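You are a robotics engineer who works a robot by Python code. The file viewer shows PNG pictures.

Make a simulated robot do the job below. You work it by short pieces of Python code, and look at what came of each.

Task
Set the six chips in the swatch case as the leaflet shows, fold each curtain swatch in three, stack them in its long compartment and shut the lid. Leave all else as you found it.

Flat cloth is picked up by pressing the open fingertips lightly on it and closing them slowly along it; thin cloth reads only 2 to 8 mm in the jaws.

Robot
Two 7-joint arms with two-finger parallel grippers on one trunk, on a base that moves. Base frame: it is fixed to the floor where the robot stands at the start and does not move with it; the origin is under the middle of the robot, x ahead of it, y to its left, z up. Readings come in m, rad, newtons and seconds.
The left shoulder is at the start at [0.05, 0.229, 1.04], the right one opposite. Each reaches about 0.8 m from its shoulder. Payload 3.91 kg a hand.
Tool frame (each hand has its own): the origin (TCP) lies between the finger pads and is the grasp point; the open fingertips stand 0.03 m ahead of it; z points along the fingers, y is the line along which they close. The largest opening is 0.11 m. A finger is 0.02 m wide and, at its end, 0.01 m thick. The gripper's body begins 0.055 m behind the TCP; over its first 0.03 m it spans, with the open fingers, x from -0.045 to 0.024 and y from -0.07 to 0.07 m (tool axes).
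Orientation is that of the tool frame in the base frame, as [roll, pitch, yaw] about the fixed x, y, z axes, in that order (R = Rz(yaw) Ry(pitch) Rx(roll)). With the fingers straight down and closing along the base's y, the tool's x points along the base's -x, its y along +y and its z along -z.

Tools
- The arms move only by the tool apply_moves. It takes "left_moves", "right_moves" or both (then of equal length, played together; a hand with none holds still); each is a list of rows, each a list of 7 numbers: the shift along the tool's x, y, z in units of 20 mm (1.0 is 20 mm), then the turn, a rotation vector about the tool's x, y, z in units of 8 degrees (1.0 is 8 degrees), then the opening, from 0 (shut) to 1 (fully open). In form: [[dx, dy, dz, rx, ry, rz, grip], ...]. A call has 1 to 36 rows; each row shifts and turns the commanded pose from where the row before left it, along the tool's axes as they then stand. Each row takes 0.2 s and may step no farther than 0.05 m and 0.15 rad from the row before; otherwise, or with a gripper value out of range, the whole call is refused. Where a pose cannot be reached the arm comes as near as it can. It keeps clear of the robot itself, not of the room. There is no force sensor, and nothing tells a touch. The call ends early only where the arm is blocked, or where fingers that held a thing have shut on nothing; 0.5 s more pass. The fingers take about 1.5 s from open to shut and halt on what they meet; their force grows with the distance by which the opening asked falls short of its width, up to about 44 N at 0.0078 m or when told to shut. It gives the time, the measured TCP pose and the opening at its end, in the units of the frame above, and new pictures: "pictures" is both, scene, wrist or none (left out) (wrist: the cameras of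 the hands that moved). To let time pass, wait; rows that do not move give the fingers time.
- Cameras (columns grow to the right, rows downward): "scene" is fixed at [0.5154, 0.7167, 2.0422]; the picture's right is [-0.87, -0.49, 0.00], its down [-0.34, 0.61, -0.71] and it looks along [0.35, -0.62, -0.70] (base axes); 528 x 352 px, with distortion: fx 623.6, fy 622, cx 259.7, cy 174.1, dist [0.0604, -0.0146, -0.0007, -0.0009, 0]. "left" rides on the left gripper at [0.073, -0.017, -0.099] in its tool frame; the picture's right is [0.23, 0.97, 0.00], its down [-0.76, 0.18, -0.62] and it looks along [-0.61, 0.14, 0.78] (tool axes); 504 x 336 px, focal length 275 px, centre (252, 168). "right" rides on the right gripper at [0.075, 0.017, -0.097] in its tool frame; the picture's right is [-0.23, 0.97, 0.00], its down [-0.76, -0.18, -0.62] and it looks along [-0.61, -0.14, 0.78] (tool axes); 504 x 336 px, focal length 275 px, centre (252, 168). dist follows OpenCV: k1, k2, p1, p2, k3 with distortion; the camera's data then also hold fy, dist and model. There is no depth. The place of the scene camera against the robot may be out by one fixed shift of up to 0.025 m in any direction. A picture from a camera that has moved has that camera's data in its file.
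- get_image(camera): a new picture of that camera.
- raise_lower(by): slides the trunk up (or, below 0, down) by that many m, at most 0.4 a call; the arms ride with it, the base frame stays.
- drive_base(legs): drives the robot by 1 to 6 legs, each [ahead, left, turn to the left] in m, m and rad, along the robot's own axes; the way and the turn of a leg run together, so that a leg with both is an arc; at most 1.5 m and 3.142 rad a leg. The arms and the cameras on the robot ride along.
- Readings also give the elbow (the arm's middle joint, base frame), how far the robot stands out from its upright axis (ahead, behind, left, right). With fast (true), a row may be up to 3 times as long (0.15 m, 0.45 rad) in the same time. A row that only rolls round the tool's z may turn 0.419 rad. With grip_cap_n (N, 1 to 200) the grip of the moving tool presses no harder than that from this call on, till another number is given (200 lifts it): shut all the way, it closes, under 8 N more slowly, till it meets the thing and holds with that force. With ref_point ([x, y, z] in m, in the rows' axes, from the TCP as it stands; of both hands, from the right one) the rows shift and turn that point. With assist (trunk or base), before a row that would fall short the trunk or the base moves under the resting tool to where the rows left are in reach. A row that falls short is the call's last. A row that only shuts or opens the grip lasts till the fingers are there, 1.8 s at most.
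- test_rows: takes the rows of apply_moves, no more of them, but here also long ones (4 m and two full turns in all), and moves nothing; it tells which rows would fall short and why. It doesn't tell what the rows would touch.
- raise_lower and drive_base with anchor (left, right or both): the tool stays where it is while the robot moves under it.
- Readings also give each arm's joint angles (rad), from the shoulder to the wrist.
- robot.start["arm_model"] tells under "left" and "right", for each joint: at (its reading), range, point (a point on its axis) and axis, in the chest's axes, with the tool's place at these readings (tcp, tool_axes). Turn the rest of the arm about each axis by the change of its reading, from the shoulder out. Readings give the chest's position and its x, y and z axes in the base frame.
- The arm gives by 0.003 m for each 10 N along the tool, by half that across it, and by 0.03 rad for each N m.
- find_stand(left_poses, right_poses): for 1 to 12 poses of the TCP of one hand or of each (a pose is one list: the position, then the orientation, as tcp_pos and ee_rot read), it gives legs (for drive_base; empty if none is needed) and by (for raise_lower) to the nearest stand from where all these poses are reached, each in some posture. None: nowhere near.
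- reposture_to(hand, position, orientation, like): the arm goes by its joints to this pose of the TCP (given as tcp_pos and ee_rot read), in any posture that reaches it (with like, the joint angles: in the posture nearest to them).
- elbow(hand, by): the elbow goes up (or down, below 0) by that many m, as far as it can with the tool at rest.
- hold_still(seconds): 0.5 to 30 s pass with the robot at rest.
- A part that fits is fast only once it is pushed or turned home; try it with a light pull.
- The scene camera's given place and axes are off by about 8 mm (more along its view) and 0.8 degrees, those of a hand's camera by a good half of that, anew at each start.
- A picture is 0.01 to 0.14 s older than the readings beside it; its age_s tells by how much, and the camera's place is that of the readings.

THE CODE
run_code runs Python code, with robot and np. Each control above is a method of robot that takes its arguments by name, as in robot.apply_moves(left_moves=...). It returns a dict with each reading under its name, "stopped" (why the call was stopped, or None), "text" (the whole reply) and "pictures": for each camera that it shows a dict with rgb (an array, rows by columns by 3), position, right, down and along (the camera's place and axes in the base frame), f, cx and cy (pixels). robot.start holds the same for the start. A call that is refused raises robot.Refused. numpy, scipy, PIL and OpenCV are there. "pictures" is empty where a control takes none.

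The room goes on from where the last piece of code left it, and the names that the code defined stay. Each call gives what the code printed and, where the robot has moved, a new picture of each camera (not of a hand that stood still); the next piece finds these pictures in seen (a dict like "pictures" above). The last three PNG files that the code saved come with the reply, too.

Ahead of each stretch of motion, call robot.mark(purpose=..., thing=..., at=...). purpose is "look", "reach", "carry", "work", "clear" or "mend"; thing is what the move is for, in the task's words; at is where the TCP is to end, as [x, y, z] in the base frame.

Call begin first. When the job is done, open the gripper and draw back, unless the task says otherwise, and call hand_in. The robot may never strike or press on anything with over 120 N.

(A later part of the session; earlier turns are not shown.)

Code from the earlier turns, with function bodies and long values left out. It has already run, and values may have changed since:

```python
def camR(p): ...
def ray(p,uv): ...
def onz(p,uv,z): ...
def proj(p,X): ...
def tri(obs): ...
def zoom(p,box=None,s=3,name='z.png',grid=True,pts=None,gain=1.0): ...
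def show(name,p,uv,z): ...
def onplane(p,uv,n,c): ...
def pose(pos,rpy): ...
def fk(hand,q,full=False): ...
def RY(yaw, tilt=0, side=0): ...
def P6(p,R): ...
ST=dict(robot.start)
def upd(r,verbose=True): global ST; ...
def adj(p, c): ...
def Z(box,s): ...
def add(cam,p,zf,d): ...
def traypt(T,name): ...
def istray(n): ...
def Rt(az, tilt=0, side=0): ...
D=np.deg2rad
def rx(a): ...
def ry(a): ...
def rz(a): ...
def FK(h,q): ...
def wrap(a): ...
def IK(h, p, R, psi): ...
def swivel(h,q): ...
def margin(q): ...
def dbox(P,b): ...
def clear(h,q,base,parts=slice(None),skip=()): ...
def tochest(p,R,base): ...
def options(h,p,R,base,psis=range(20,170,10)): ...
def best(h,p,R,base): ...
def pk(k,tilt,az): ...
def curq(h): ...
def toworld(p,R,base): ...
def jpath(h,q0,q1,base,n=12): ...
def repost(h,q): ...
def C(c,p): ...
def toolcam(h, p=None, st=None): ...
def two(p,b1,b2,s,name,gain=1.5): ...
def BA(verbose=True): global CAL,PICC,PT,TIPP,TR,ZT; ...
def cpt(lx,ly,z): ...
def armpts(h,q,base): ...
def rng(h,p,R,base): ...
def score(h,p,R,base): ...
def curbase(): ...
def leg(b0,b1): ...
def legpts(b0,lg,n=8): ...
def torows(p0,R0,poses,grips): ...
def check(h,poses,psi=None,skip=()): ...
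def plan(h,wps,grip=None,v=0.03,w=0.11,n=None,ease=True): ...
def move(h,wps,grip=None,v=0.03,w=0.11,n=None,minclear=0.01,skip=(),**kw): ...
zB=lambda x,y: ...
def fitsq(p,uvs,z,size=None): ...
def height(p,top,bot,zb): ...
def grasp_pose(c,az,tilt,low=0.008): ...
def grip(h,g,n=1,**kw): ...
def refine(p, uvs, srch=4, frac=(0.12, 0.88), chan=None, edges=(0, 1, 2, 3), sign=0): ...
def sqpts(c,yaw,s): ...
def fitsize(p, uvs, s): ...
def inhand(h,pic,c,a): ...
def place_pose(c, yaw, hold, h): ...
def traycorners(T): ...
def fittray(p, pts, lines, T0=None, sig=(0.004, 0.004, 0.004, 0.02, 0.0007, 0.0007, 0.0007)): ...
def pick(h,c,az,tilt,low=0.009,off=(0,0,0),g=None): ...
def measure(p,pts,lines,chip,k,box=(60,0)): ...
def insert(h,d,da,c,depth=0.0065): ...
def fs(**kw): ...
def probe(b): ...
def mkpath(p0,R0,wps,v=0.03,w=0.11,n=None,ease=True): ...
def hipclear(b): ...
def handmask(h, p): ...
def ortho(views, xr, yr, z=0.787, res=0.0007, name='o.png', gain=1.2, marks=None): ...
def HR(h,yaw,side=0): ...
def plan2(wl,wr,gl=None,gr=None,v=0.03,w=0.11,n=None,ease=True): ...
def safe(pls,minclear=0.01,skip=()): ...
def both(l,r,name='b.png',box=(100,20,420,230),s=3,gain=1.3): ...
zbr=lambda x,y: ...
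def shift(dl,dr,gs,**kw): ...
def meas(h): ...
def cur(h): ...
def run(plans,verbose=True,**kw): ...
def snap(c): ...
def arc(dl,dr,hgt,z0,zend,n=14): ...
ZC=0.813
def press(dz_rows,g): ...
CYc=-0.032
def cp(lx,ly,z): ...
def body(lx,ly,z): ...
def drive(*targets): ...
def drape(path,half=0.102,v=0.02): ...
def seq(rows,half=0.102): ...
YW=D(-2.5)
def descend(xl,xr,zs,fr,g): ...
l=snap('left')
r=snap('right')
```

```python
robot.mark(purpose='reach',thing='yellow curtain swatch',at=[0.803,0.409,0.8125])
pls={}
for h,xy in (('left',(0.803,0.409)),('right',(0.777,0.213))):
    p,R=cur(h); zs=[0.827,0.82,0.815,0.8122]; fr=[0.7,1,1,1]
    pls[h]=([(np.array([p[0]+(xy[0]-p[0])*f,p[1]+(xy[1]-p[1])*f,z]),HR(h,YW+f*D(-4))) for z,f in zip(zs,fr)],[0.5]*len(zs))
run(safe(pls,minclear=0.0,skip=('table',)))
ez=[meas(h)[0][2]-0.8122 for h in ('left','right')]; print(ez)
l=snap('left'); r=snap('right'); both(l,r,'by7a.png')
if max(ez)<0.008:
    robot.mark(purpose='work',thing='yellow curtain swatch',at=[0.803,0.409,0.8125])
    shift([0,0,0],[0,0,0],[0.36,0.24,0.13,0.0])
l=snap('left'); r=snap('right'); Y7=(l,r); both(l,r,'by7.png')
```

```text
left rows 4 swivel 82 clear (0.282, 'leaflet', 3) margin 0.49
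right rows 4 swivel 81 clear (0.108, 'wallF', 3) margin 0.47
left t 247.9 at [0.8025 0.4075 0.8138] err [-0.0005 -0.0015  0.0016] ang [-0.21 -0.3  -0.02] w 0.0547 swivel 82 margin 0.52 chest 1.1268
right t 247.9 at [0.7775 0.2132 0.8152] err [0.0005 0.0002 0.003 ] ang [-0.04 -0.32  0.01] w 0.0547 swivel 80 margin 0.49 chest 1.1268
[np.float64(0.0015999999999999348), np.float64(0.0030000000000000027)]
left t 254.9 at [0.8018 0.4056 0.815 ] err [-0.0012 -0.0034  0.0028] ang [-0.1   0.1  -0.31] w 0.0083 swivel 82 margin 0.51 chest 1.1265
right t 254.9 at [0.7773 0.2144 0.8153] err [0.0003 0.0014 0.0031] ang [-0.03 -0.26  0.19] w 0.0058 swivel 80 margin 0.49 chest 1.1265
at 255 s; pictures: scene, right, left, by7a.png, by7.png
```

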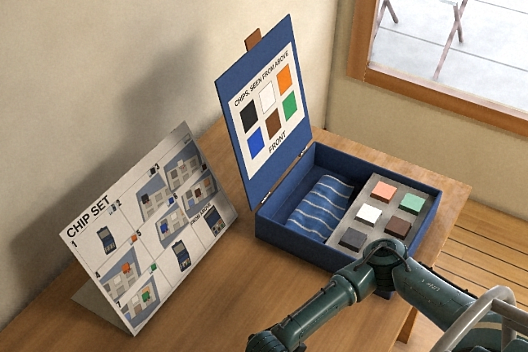

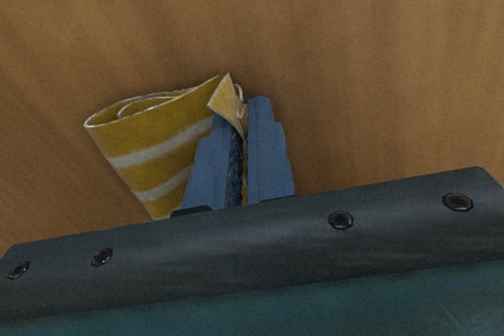

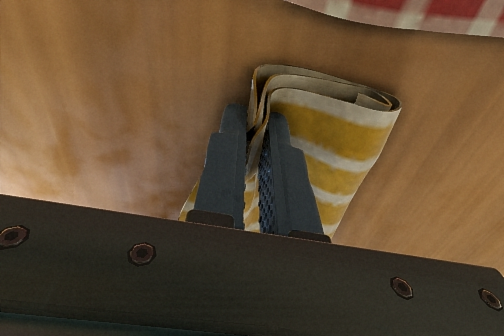

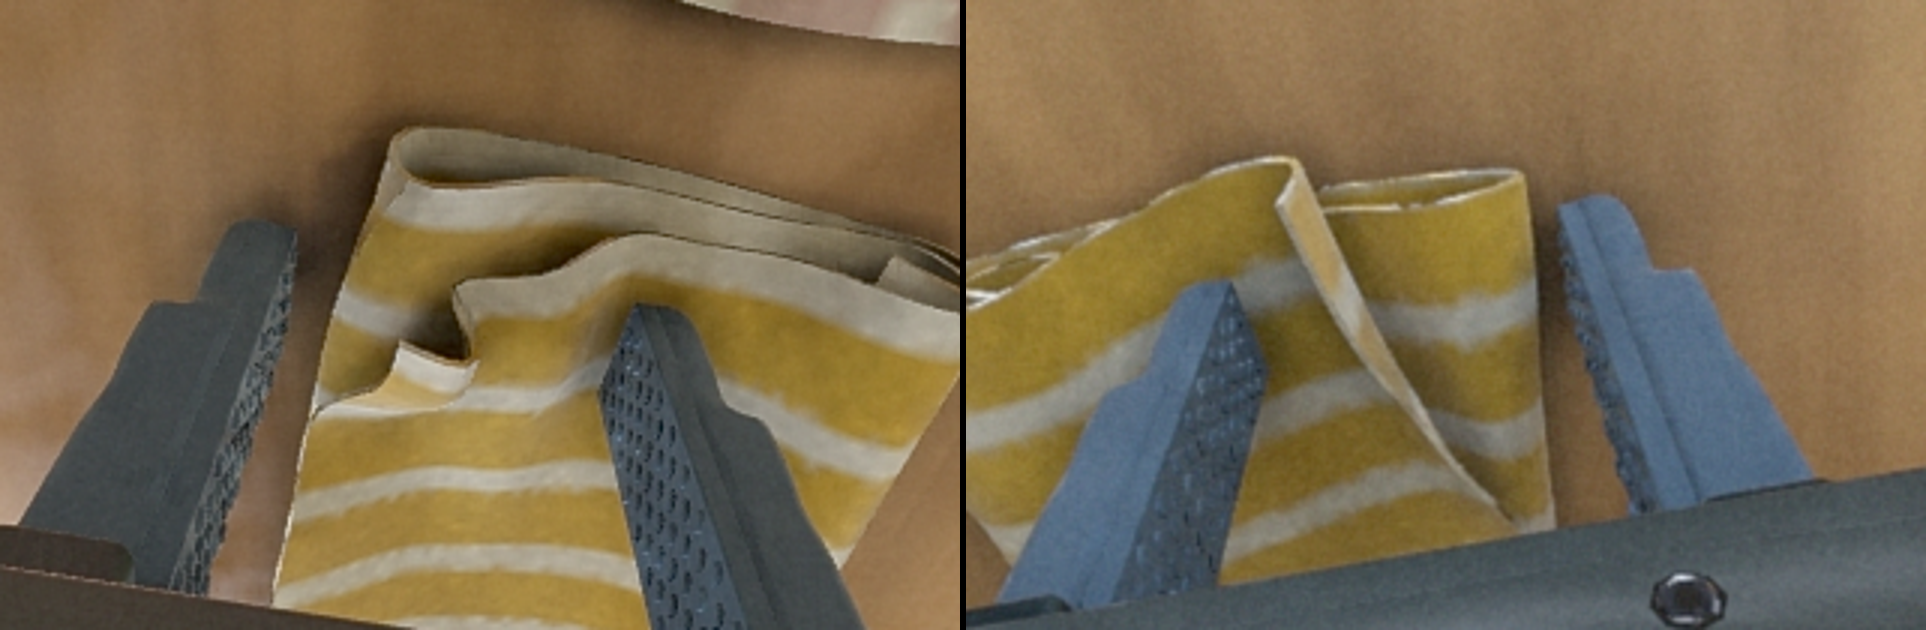

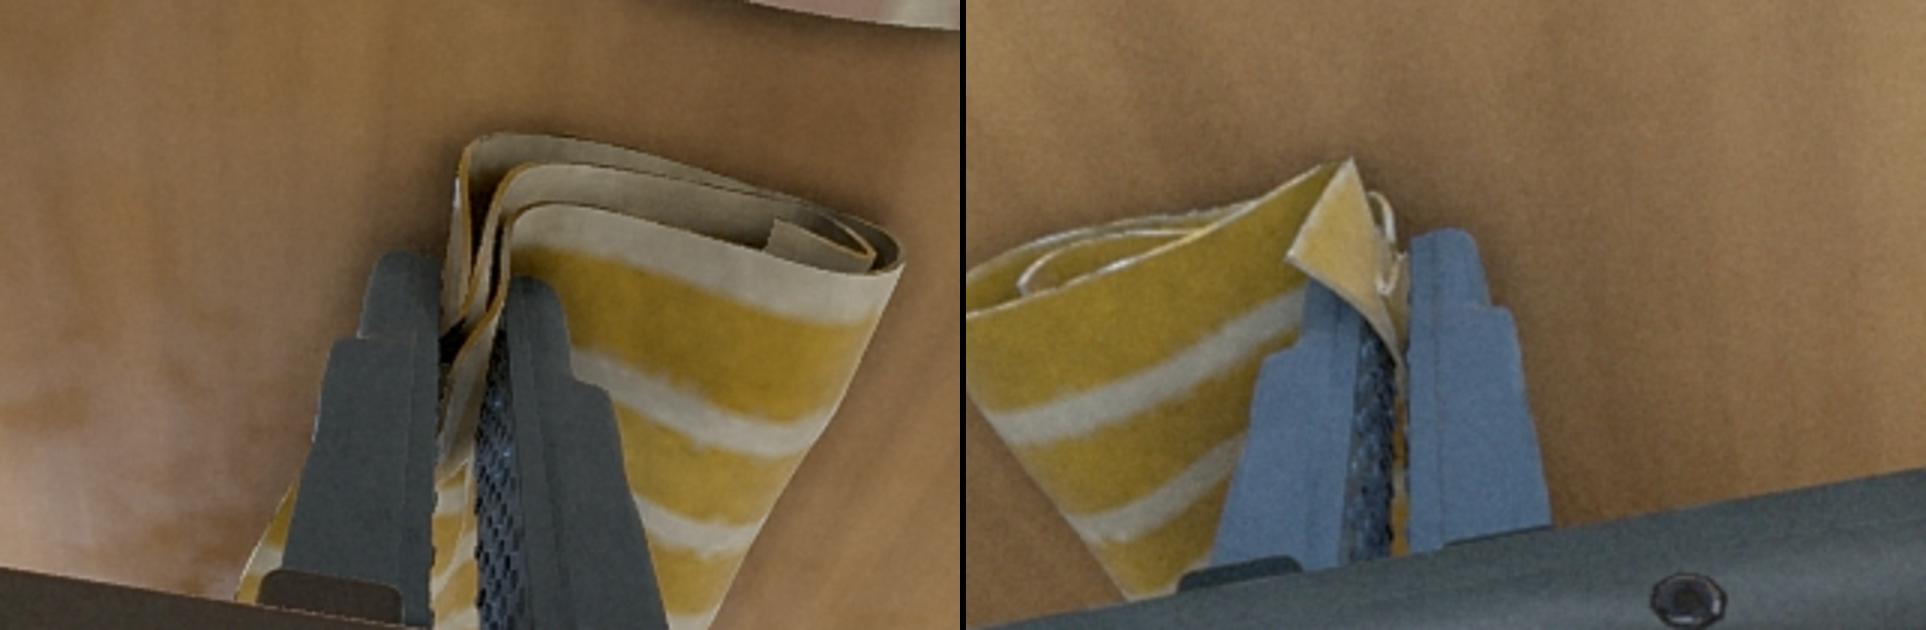

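```python
robot.mark(purpose='carry',thing='yellow curtain swatch',at=cp(0.165,0.0965,0.845).round(3).tolist())
hb=curbase()[2]
pl=plan2([(np.array([0.815,0.406,0.87]),HR('left',hb-D(2.5))),(body(0.50,0.084,1.0),HR('left',hb))],[(np.array([0.797,0.2125,0.87]),HR('right',hb-D(2.5))),(body(0.50,-0.110,1.0),HR('right',hb))],v=0.025)
run(safe(pl))
l=snap('left'); r=snap('right'); Y8=(l,r); both(l,r,'by8.png')
```

```text
left rows 11 swivel 82 clear (0.088, 'table', 0) margin 0.24
right rows 11 swivel 80 clear (0.088, 'table', 0) margin 0.22
left t 257.5 at [0.8704 0.3871 1.0012] err [-0.0002 -0.0012  0.0012] ang [-0.11  0.1  -0.25] w 0.0036 swivel 80 margin 0.22 chest 1.1257
right t 257.5 at [0.8627 0.1947 1.0008] err [0.0001 0.0002 0.0008] ang [-0.12 -0.2  -0.1 ] w 0.0036 swivel 79 margin 0.2 chest 1.1257
at 258 s; pictures: scene, right, left, by8.png
```

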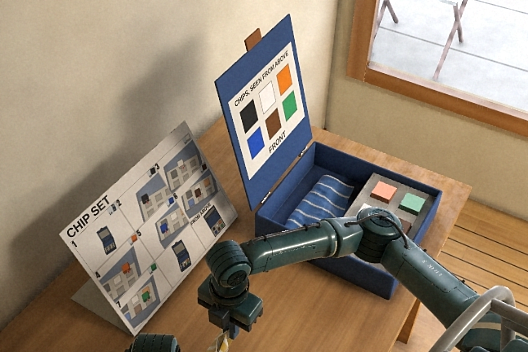

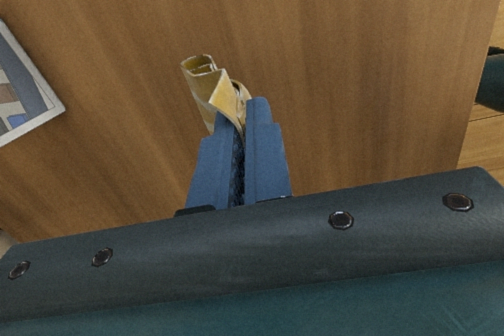

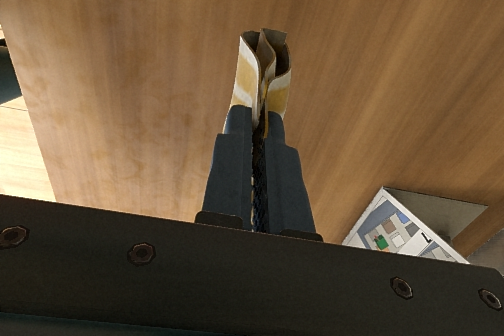

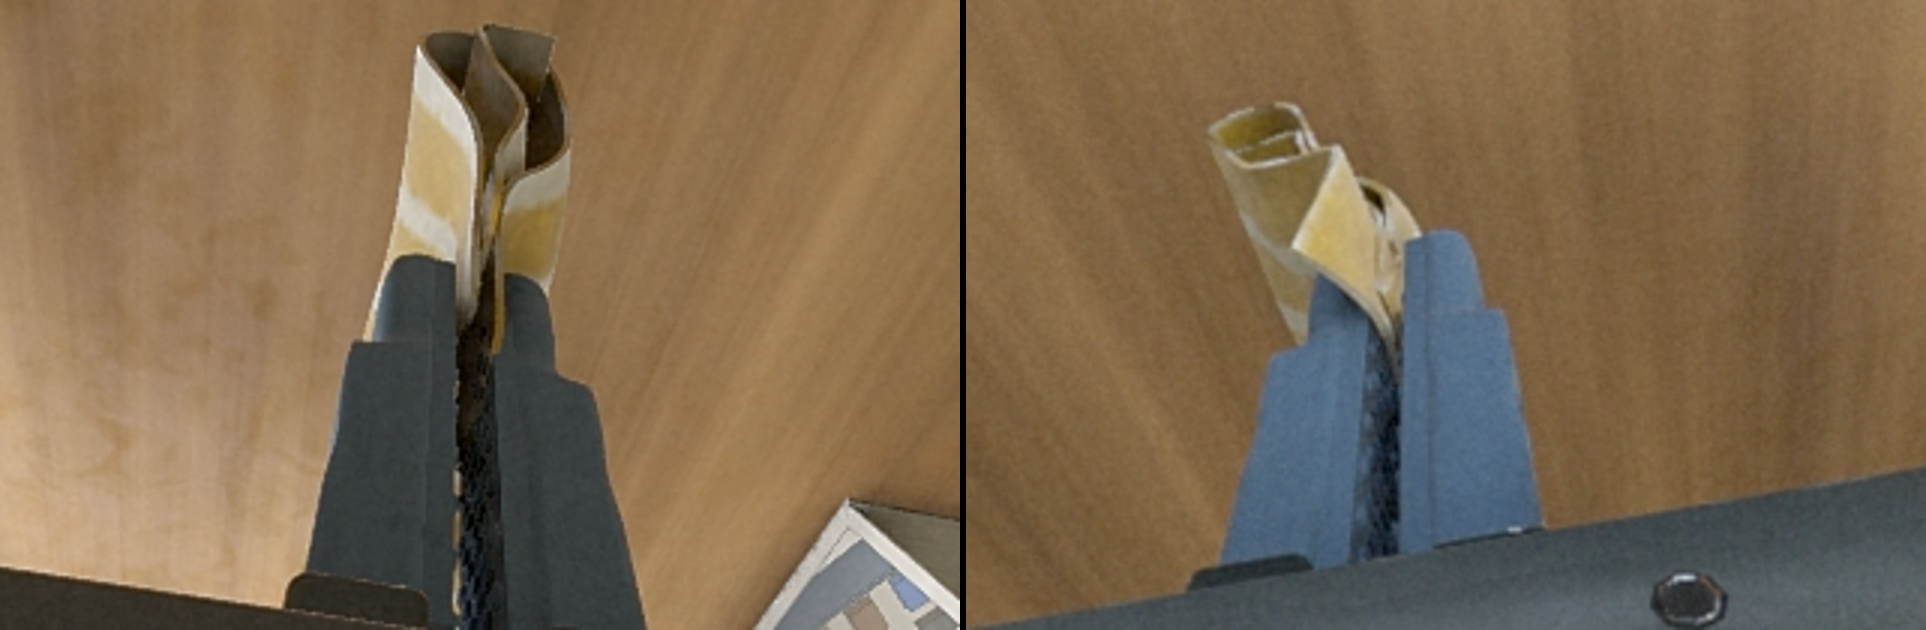

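```python
s=snap('scene'); zoom(s,(260,140,400,260),7,'zs8.png',gain=1.5,grid=False); S8=s
robot.mark(purpose='carry',thing='yellow curtain swatch',at=cp(0.165,0.0965,0.845).round(3).tolist())
drive((0.375,-0.2925,CYc))
l=snap('left'); r=snap('right'); Y9=(l,r); both(l,r,'by9.png',box=(60,0,460,240),s=2)
ortho([('left',l),('right',r)],(0.80,1.04),(-0.50,-0.14),z=0.803,res=0.0005,name='oy9.png',gain=1.5)
```

```text
base [ 0.3727 -0.2882 -0.0415  1.1256] [array([ 0.8748, -0.226 ,  1.0009]), array([ 0.8675, -0.419 ,  1.0003])] 0.0036 0.0036
at 264 s; pictures: scene, right, left, zs8.png, by9.png, oy9.png
```

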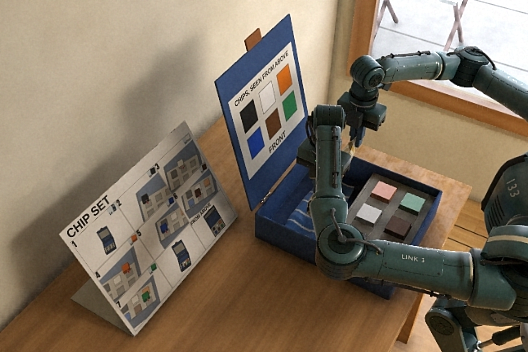

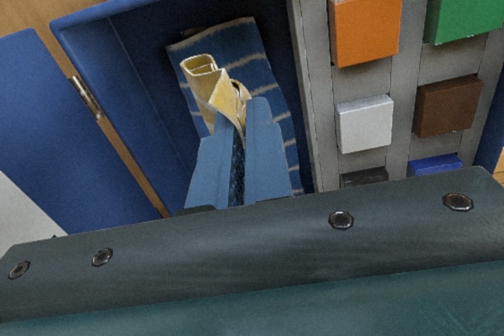

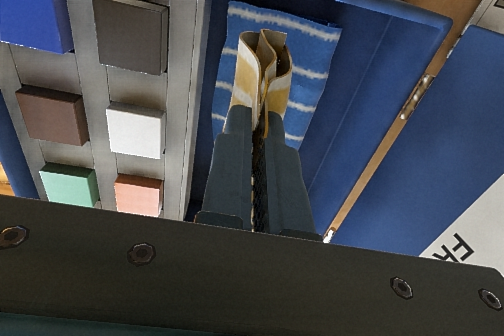

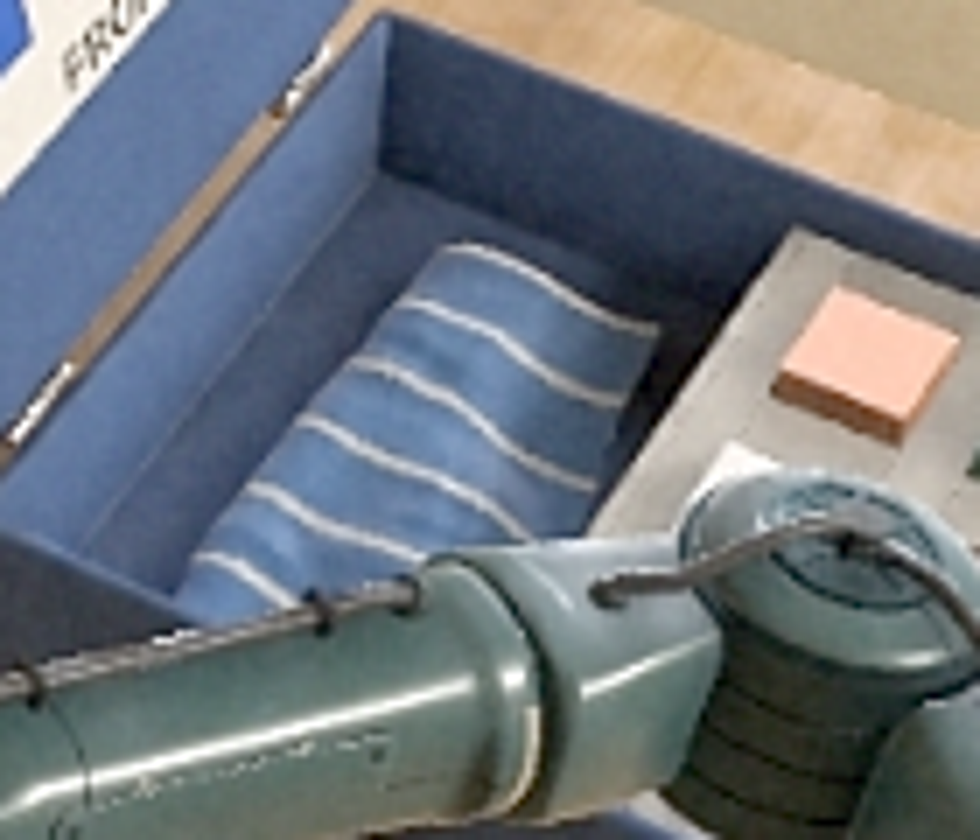

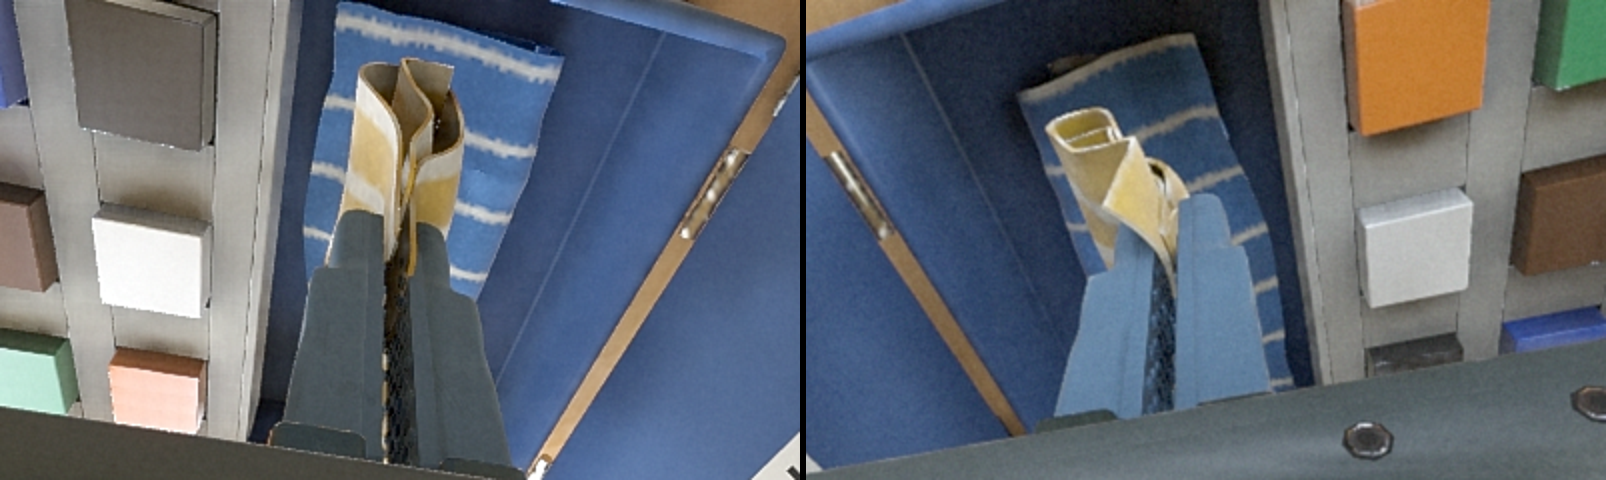

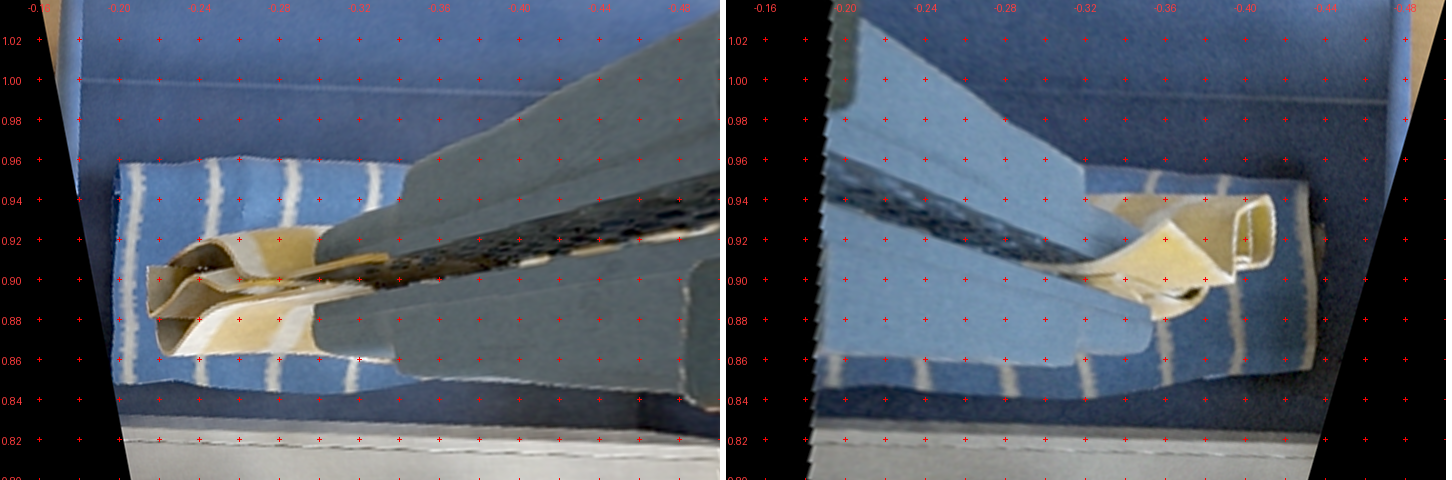

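```python
def drape2(path,yl,yr,v=0.02,dxr=0.0):
    return plan2([(cp(x,yl,z),HR('left',CYc)) for x,z in path],[(cp(x+dxr,yr,z),HR('right',CYc)) for x,z in path],v=v)
def seq2(rows,yl,yr,dxr=0.0):
    return {h:([(cp(x+dx,y,z),HR(h,CYc)) for x,z,g in rows],[g for x,z,g in rows]) for h,y,dx in (('left',yl,0),('right',yr,dxr))}
robot.mark(purpose='carry',thing='yellow curtain swatch',at=cp(0.163,0.094,0.844).round(3).tolist())
run(safe(drape2([(0.195,0.955),(0.207,0.903),(0.19,0.876),(0.165,0.857),(0.162,0.844)],0.094,-0.0995,dxr=-0.004),minclear=0.008))
l=snap('left'); r=snap('right'); Y10=(l,r); both(l,r,'by10.png',gain=1.5)
ortho([('left',l),('right',r)],(0.80,1.04),(-0.50,-0.14),z=0.812,res=0.0005,name='oy10.png',gain=1.5)
```

```text
left rows 13 swivel 80 clear (0.024, 'lid', 7) margin 0.23
right rows 13 swivel 79 clear (0.028, 'lid', 7) margin 0.21
left t 267.1 at [ 0.8991 -0.2242  0.8449] err [-0.0003  0.001   0.0009] ang [-0.18 -0.2   0.36] w 0.0036 swivel 81 margin 0.49 chest 1.1259
right t 267.1 at [ 0.8888 -0.417   0.8448] err [-0.0004  0.0015  0.0008] ang [0.12 0.09 0.16] w 0.0036 swivel 81 margin 0.48 chest 1.1259
at 267 s; pictures: scene, right, left, by10.png, oy10.png
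```

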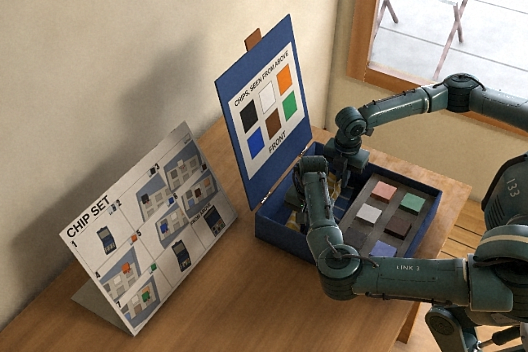

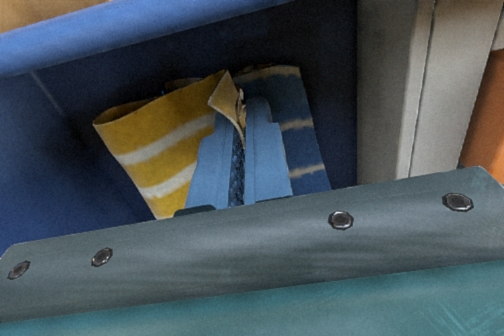

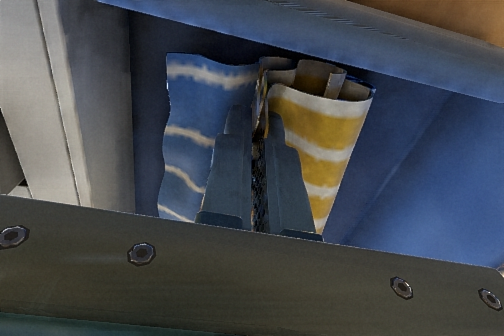

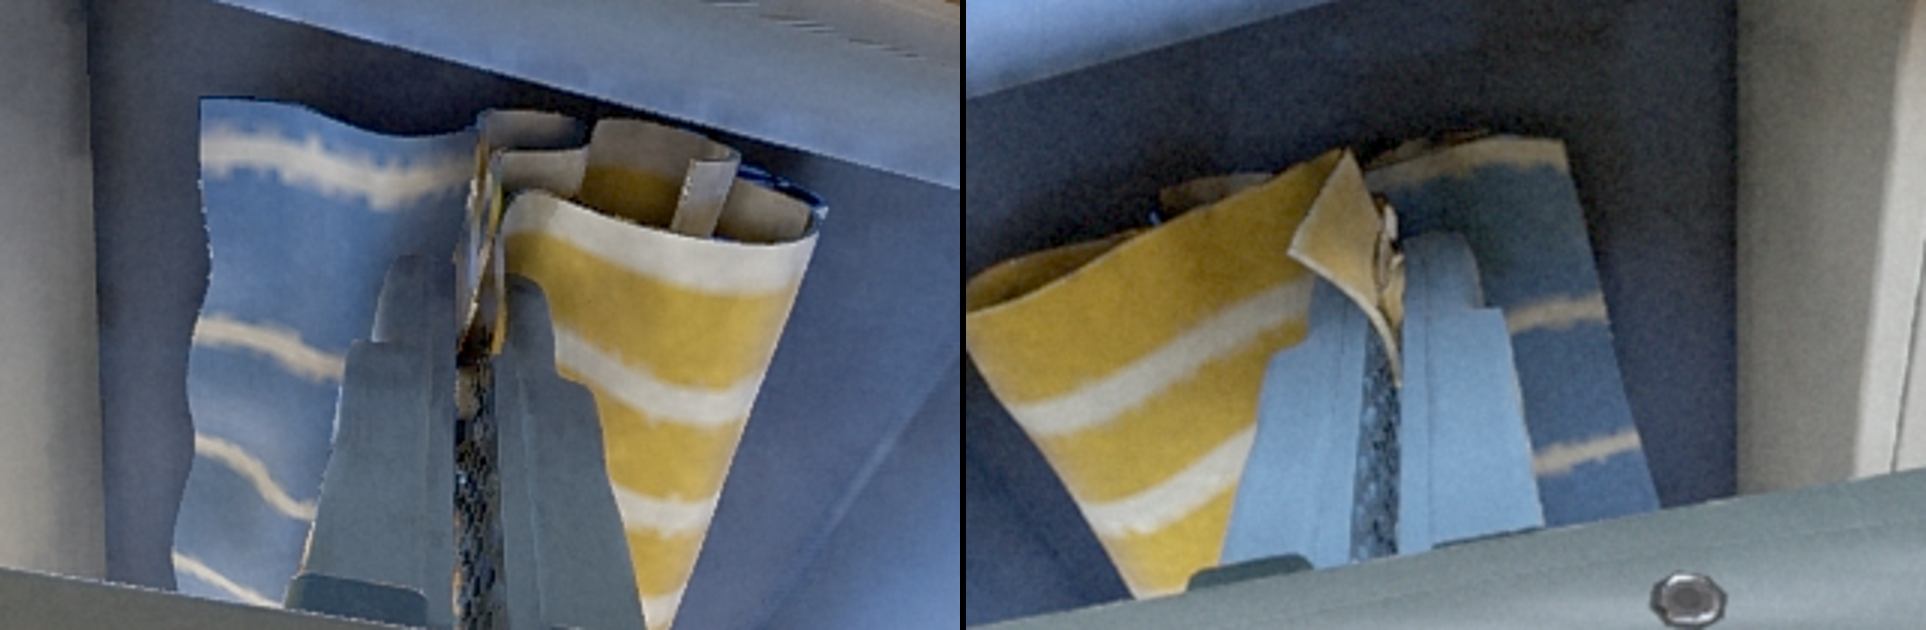

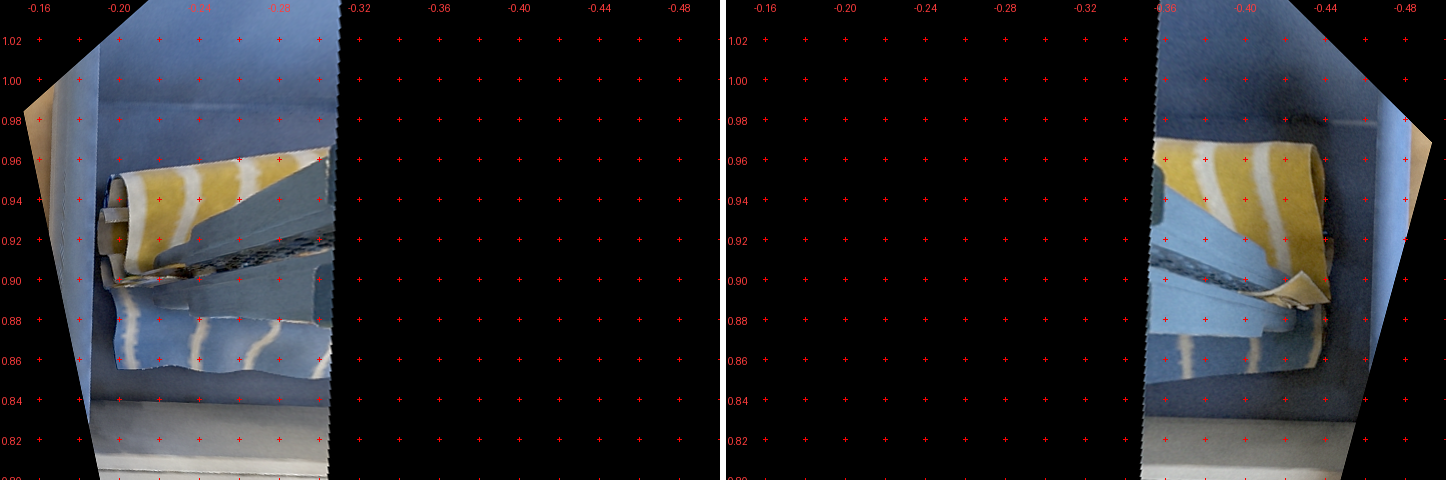

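```python
robot.mark(purpose='clear',thing='yellow curtain swatch',at=cp(0.15,0.094,0.935).round(3).tolist())
run(safe(seq2([(0.159,0.847,0.15),(0.153,0.849,0.3),(0.147,0.85,0.45),(0.145,0.852,0.5),(0.145,0.862,0.5),(0.145,0.883,0.5),(0.146,0.908,0.5),(0.148,0.926,0.5),(0.15,0.935,0.5)],0.094,-0.0995),minclear=0.004))
l=snap('left'); r=snap('right'); Y11=(l,r); both(l,r,'by11.png',gain=1.5,box=(100,0,420,230))
ortho([('left',l),('right',r)],(0.80,1.04),(-0.50,-0.14),z=0.815,res=0.0005,name='oy11.png',gain=1.5)
```

```text
left rows 9 swivel 81 clear (0.039, 'tray', 0) margin 0.34
right rows 9 swivel 81 clear (0.039, 'tray', 0) margin 0.33
left t 269.4 at [ 0.8873 -0.224   0.9354] err [-0.0001  0.0008  0.0004] ang [-0.12 -0.2   0.24] w 0.0554 swivel 81 margin 0.33 chest 1.1258
right t 269.4 at [ 0.8808 -0.4174  0.9351] err [-0.0004  0.0008  0.0001] ang [0.   0.09 0.05] w 0.0547 swivel 79 margin 0.31 chest 1.1258
at 269 s; pictures: scene, right, left, by11.png, oy11.png
```

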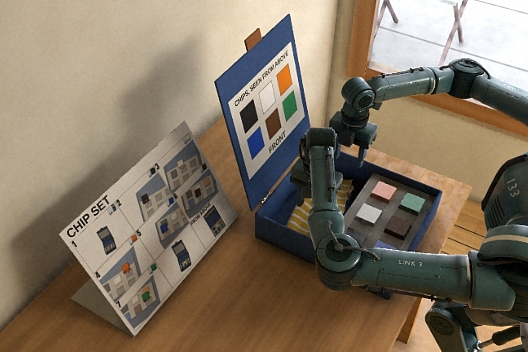

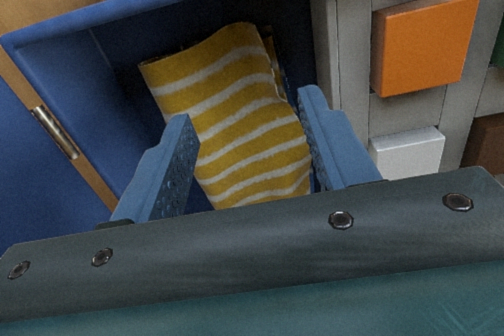

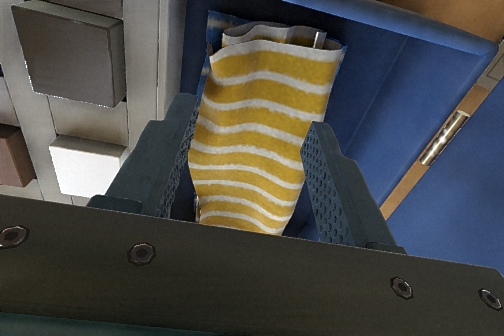

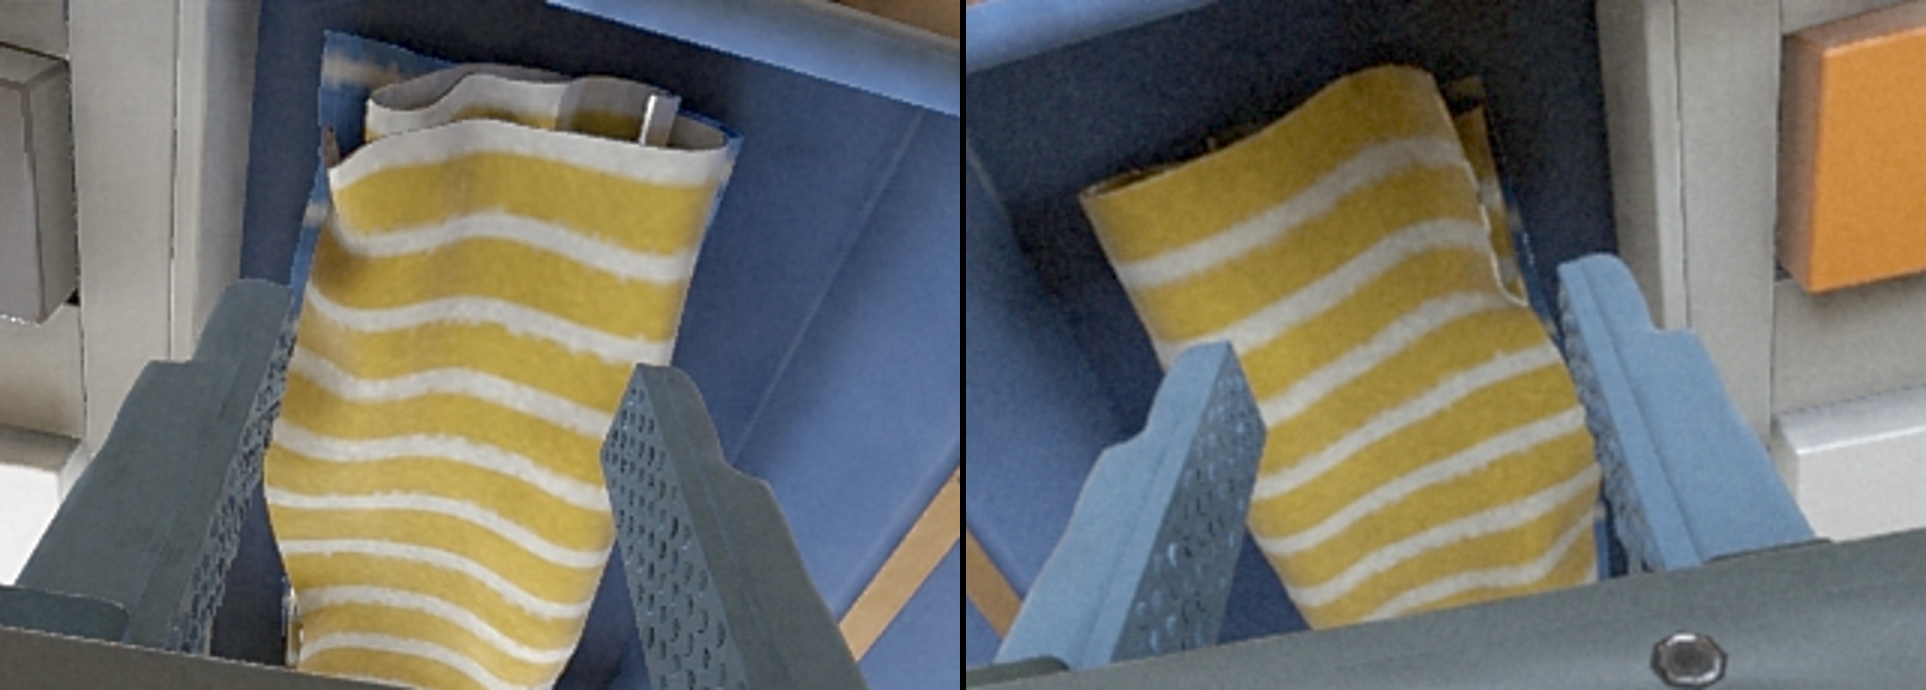

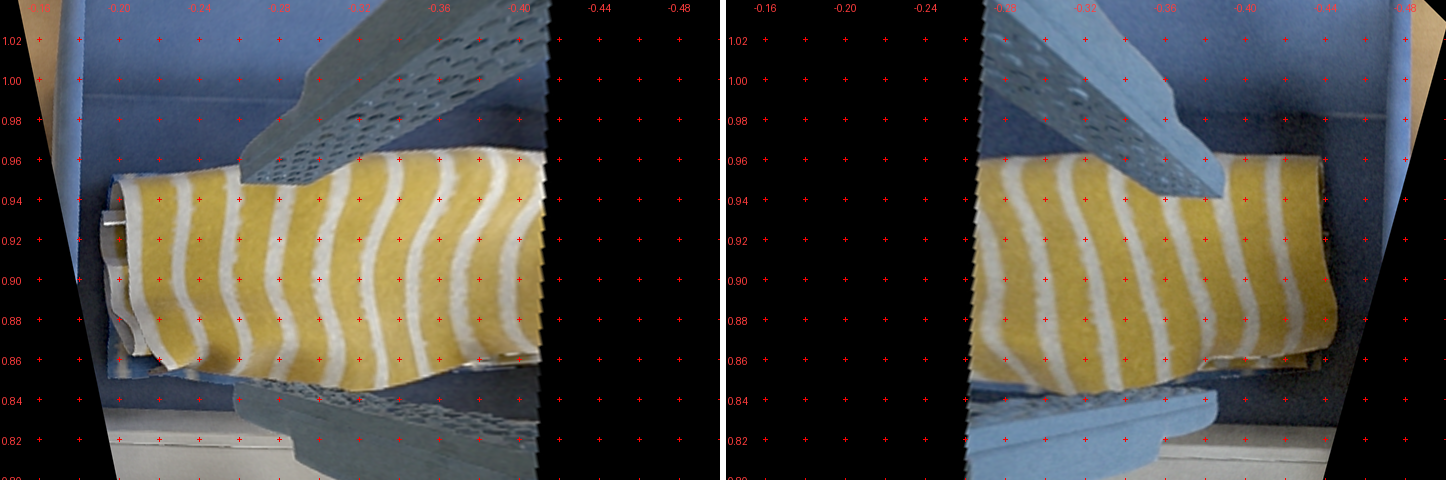

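```python
print(ST['stands out'])
def HRt(h,yaw,tl): # lean about the world axis across the fold; tl>0: fingers point back toward the robot
    return rz(yaw)@ry(tl)@rz(-yaw)@HR(h,yaw)
print(HRt('left',0,D(30))[:,2])
RW=D(-3)
for b in [(0.375,0.58,D(-2),1.126),(0.375,0.58,0,1.126),(0.378,0.60,D(-3),1.126),(0.37,0.565,D(2),1.126)]:
    out=[]
    for h,pts in (('left',[(0.672,0.712,0.875,0),(0.672,0.712,0.81,0),(0.83,0.70,0.83,30),(0.83,0.70,0.83,40),(0.98,0.69,0.81,0),(0.83,0.70,0.83,-30)]),('right',[(0.667,0.503,0.875,0),(0.667,0.503,0.81,0),(0.82,0.49,0.83,30),(0.82,0.49,0.83,40),(0.965,0.475,0.81,0),(0.82,0.49,0.83,-30)])):
        for x,y,z,tl in pts:
            qs=IK(h,*tochest(np.array([x,y,z]),HRt(h,RW,D(tl)),b),D(80)); qs=[q for q in qs if q[5]<0]
            out.append(round(float(max(margin(q) for q in qs)),2) if qs else None)
    print(np.round(b,3),hipclear(b),out)
```

```text
[0.57, 0.3, 0.4, 0.42]
[-0.5    0.    -0.866]
[ 0.375  0.58  -0.035  1.126] 0.117 [0.13, 0.22, 0.18, 0.05, 0.57, 0.44, 0.27, 0.34, 0.22, 0.1, 0.54, 0.52]
[0.375 0.58  0.    1.126] 0.112 [0.16, 0.24, 0.17, 0.04, 0.57, 0.47, 0.24, 0.31, 0.23, 0.11, 0.56, 0.49]
[ 0.378  0.6   -0.052  1.126] 0.112 [0.14, 0.22, 0.19, 0.07, 0.56, 0.44, 0.23, 0.31, 0.21, 0.09, 0.57, 0.5]
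[0.37  0.565 0.035 1.126] 0.111 [0.19, 0.27, 0.15, 0.02, 0.5, 0.5, 0.25, 0.33, 0.24, 0.12, 0.56, 0.49]
at 269 s; pictures: none, as the robot has not moved
```

```python
robot.mark(purpose='reach',thing='red curtain swatch',at=[0.672,0.712,0.811])
drive((0.375,0.583,D(-2)))
l=snap('left'); r=snap('right'); R0=(l,r)
ortho([('left',l),('right',r)],(0.60,1.06),(0.42,0.78),z=0.7885,name='or0.png')
```

```text
base [ 0.3764  0.5623 -0.0407  1.1259] [array([0.8914, 0.6262, 0.9353]), array([0.8851, 0.4325, 0.9355])] 0.0554 0.0547
at 277 s; pictures: scene, right, left, or0.png
```

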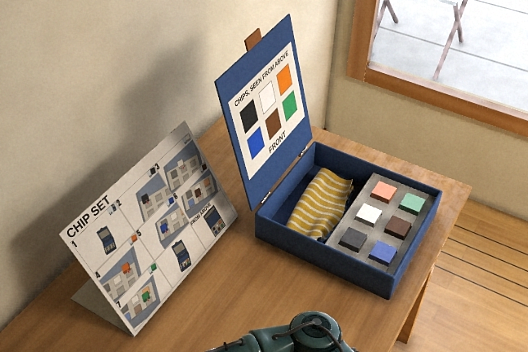

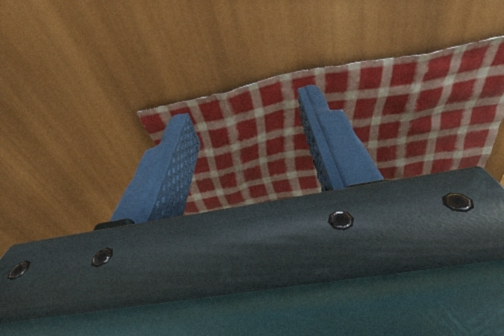

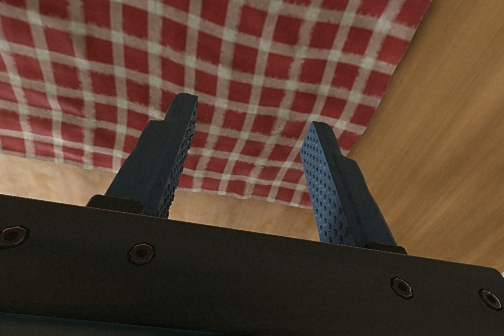

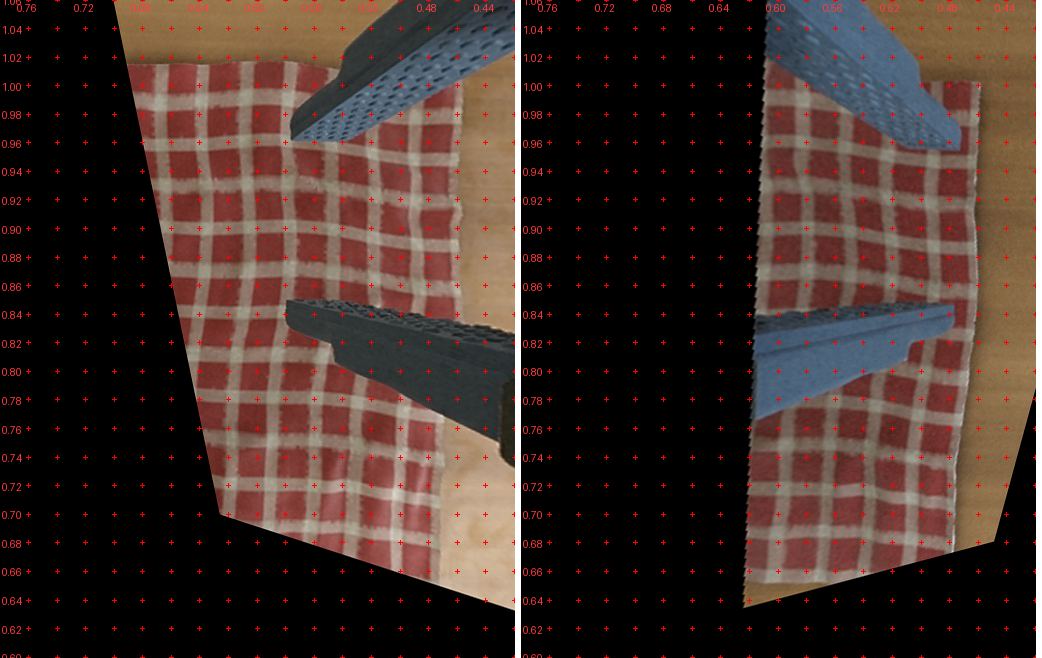

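```python
RW=D(-2.5)
robot.mark(purpose='reach',thing='red curtain swatch',at=[0.674,0.711,0.811])
pl=plan2([(np.array([0.675,0.711,0.868]),HR('left',RW))],[(np.array([0.667,0.499,0.868]),HR('right',RW))],0.42,0.42)
run(safe(pl))
l=snap('left'); r=snap('right'); R1=(l,r)
ortho([('left',l),('right',r)],(0.59,0.85),(0.43,0.79),z=0.7885,res=0.0005,name='or1.png')
```

```text
left rows 11 swivel 81 clear (0.136, 'table', 10) margin 0.12
right rows 11 swivel 79 clear (0.136, 'table', 10) margin 0.3
left t 279.6 at [0.6744 0.7101 0.8677] err [-0.0006 -0.0009 -0.0003] ang [ 0.11 -0.1  -0.01] w 0.0468 swivel 83 margin 0.12 chest 1.1265
right t 279.6 at [0.6671 0.4988 0.8676] err [ 0.0001 -0.0002 -0.0004] ang [-0.19 -0.31  0.08] w 0.0454 swivel 76 margin 0.3 chest 1.1265
at 280 s; pictures: scene, right, left, or1.png
```

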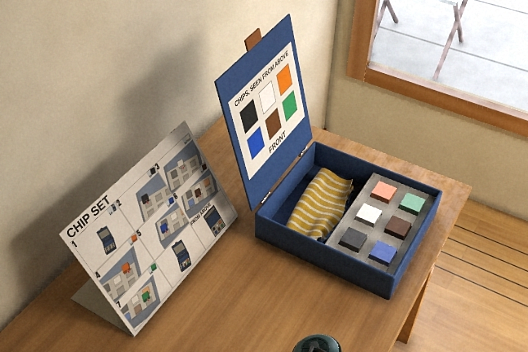

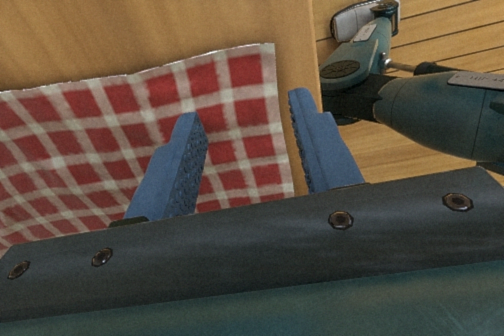

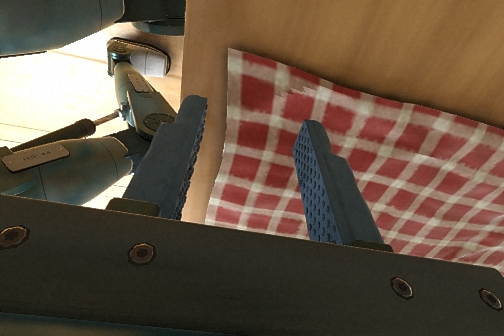

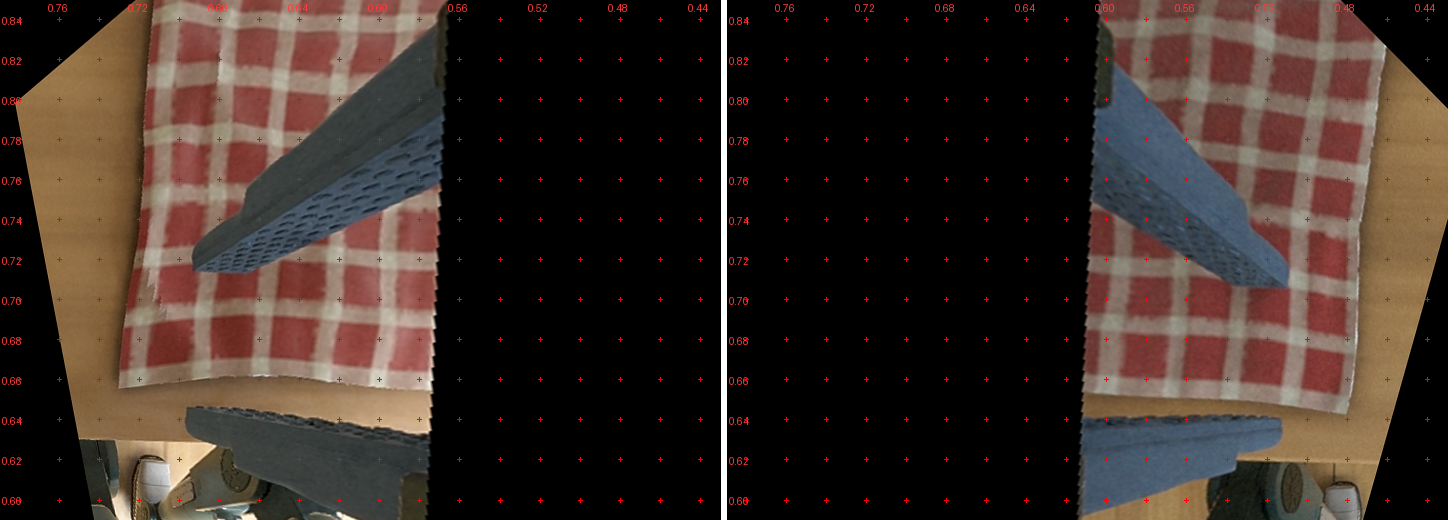

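```python
robot.mark(purpose='reach',thing='red curtain swatch',at=[0.676,0.709,0.811])
descend((0.6765,0.709),(0.663,0.500),[0.857,0.84,0.826,0.817,0.813,0.8105],[0.4,0.85,1,1,1,1],0.42)
ez=[meas(h)[0][2]-0.8105 for h in ('left','right')]; print(ez)
if min(ez)>0.0008 and max(ez)<0.006:
    robot.mark(purpose='work',thing='red curtain swatch',at=[0.676,0.709,0.811])
    shift([0,0,0],[0,0,0],[0.32,0.22,0.125,0.0])
l=snap('left'); r=snap('right'); R2=(l,r); both(l,r,'br2.png')
```

```text
left rows 6 swivel 83 clear (0.575, 'leaflet', 5) margin 0.13
right rows 6 swivel 76 clear (0.304, 'wallF', 4) margin 0.3
left t 281.0 at [0.6762 0.7083 0.8118] err [-0.0003 -0.0007  0.0013] ang [ 0.11 -0.21 -0.01] w 0.0468 swivel 83 margin 0.2 chest 1.127
right t 281.0 at [0.663  0.5001 0.8129] err [0.     0.0001 0.0024] ang [-0.14 -0.49  0.08] w 0.0454 swivel 76 margin 0.35 chest 1.127
[np.float64(0.0012999999999999678), np.float64(0.0023999999999999577)]
left t 287.9 at [0.6759 0.7076 0.812 ] err [-0.0006 -0.0014  0.0015] ang [ 0.12  0.09 -0.12] w 0.004 swivel 83 margin 0.2 chest 1.1268
right t 287.9 at [0.6628 0.5004 0.8132] err [-0.0002  0.0004  0.0027] ang [-0.07 -0.32  0.2 ] w 0.004 swivel 75 margin 0.35 chest 1.1268
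at 288 s; pictures: scene, right, left, br2.png
```

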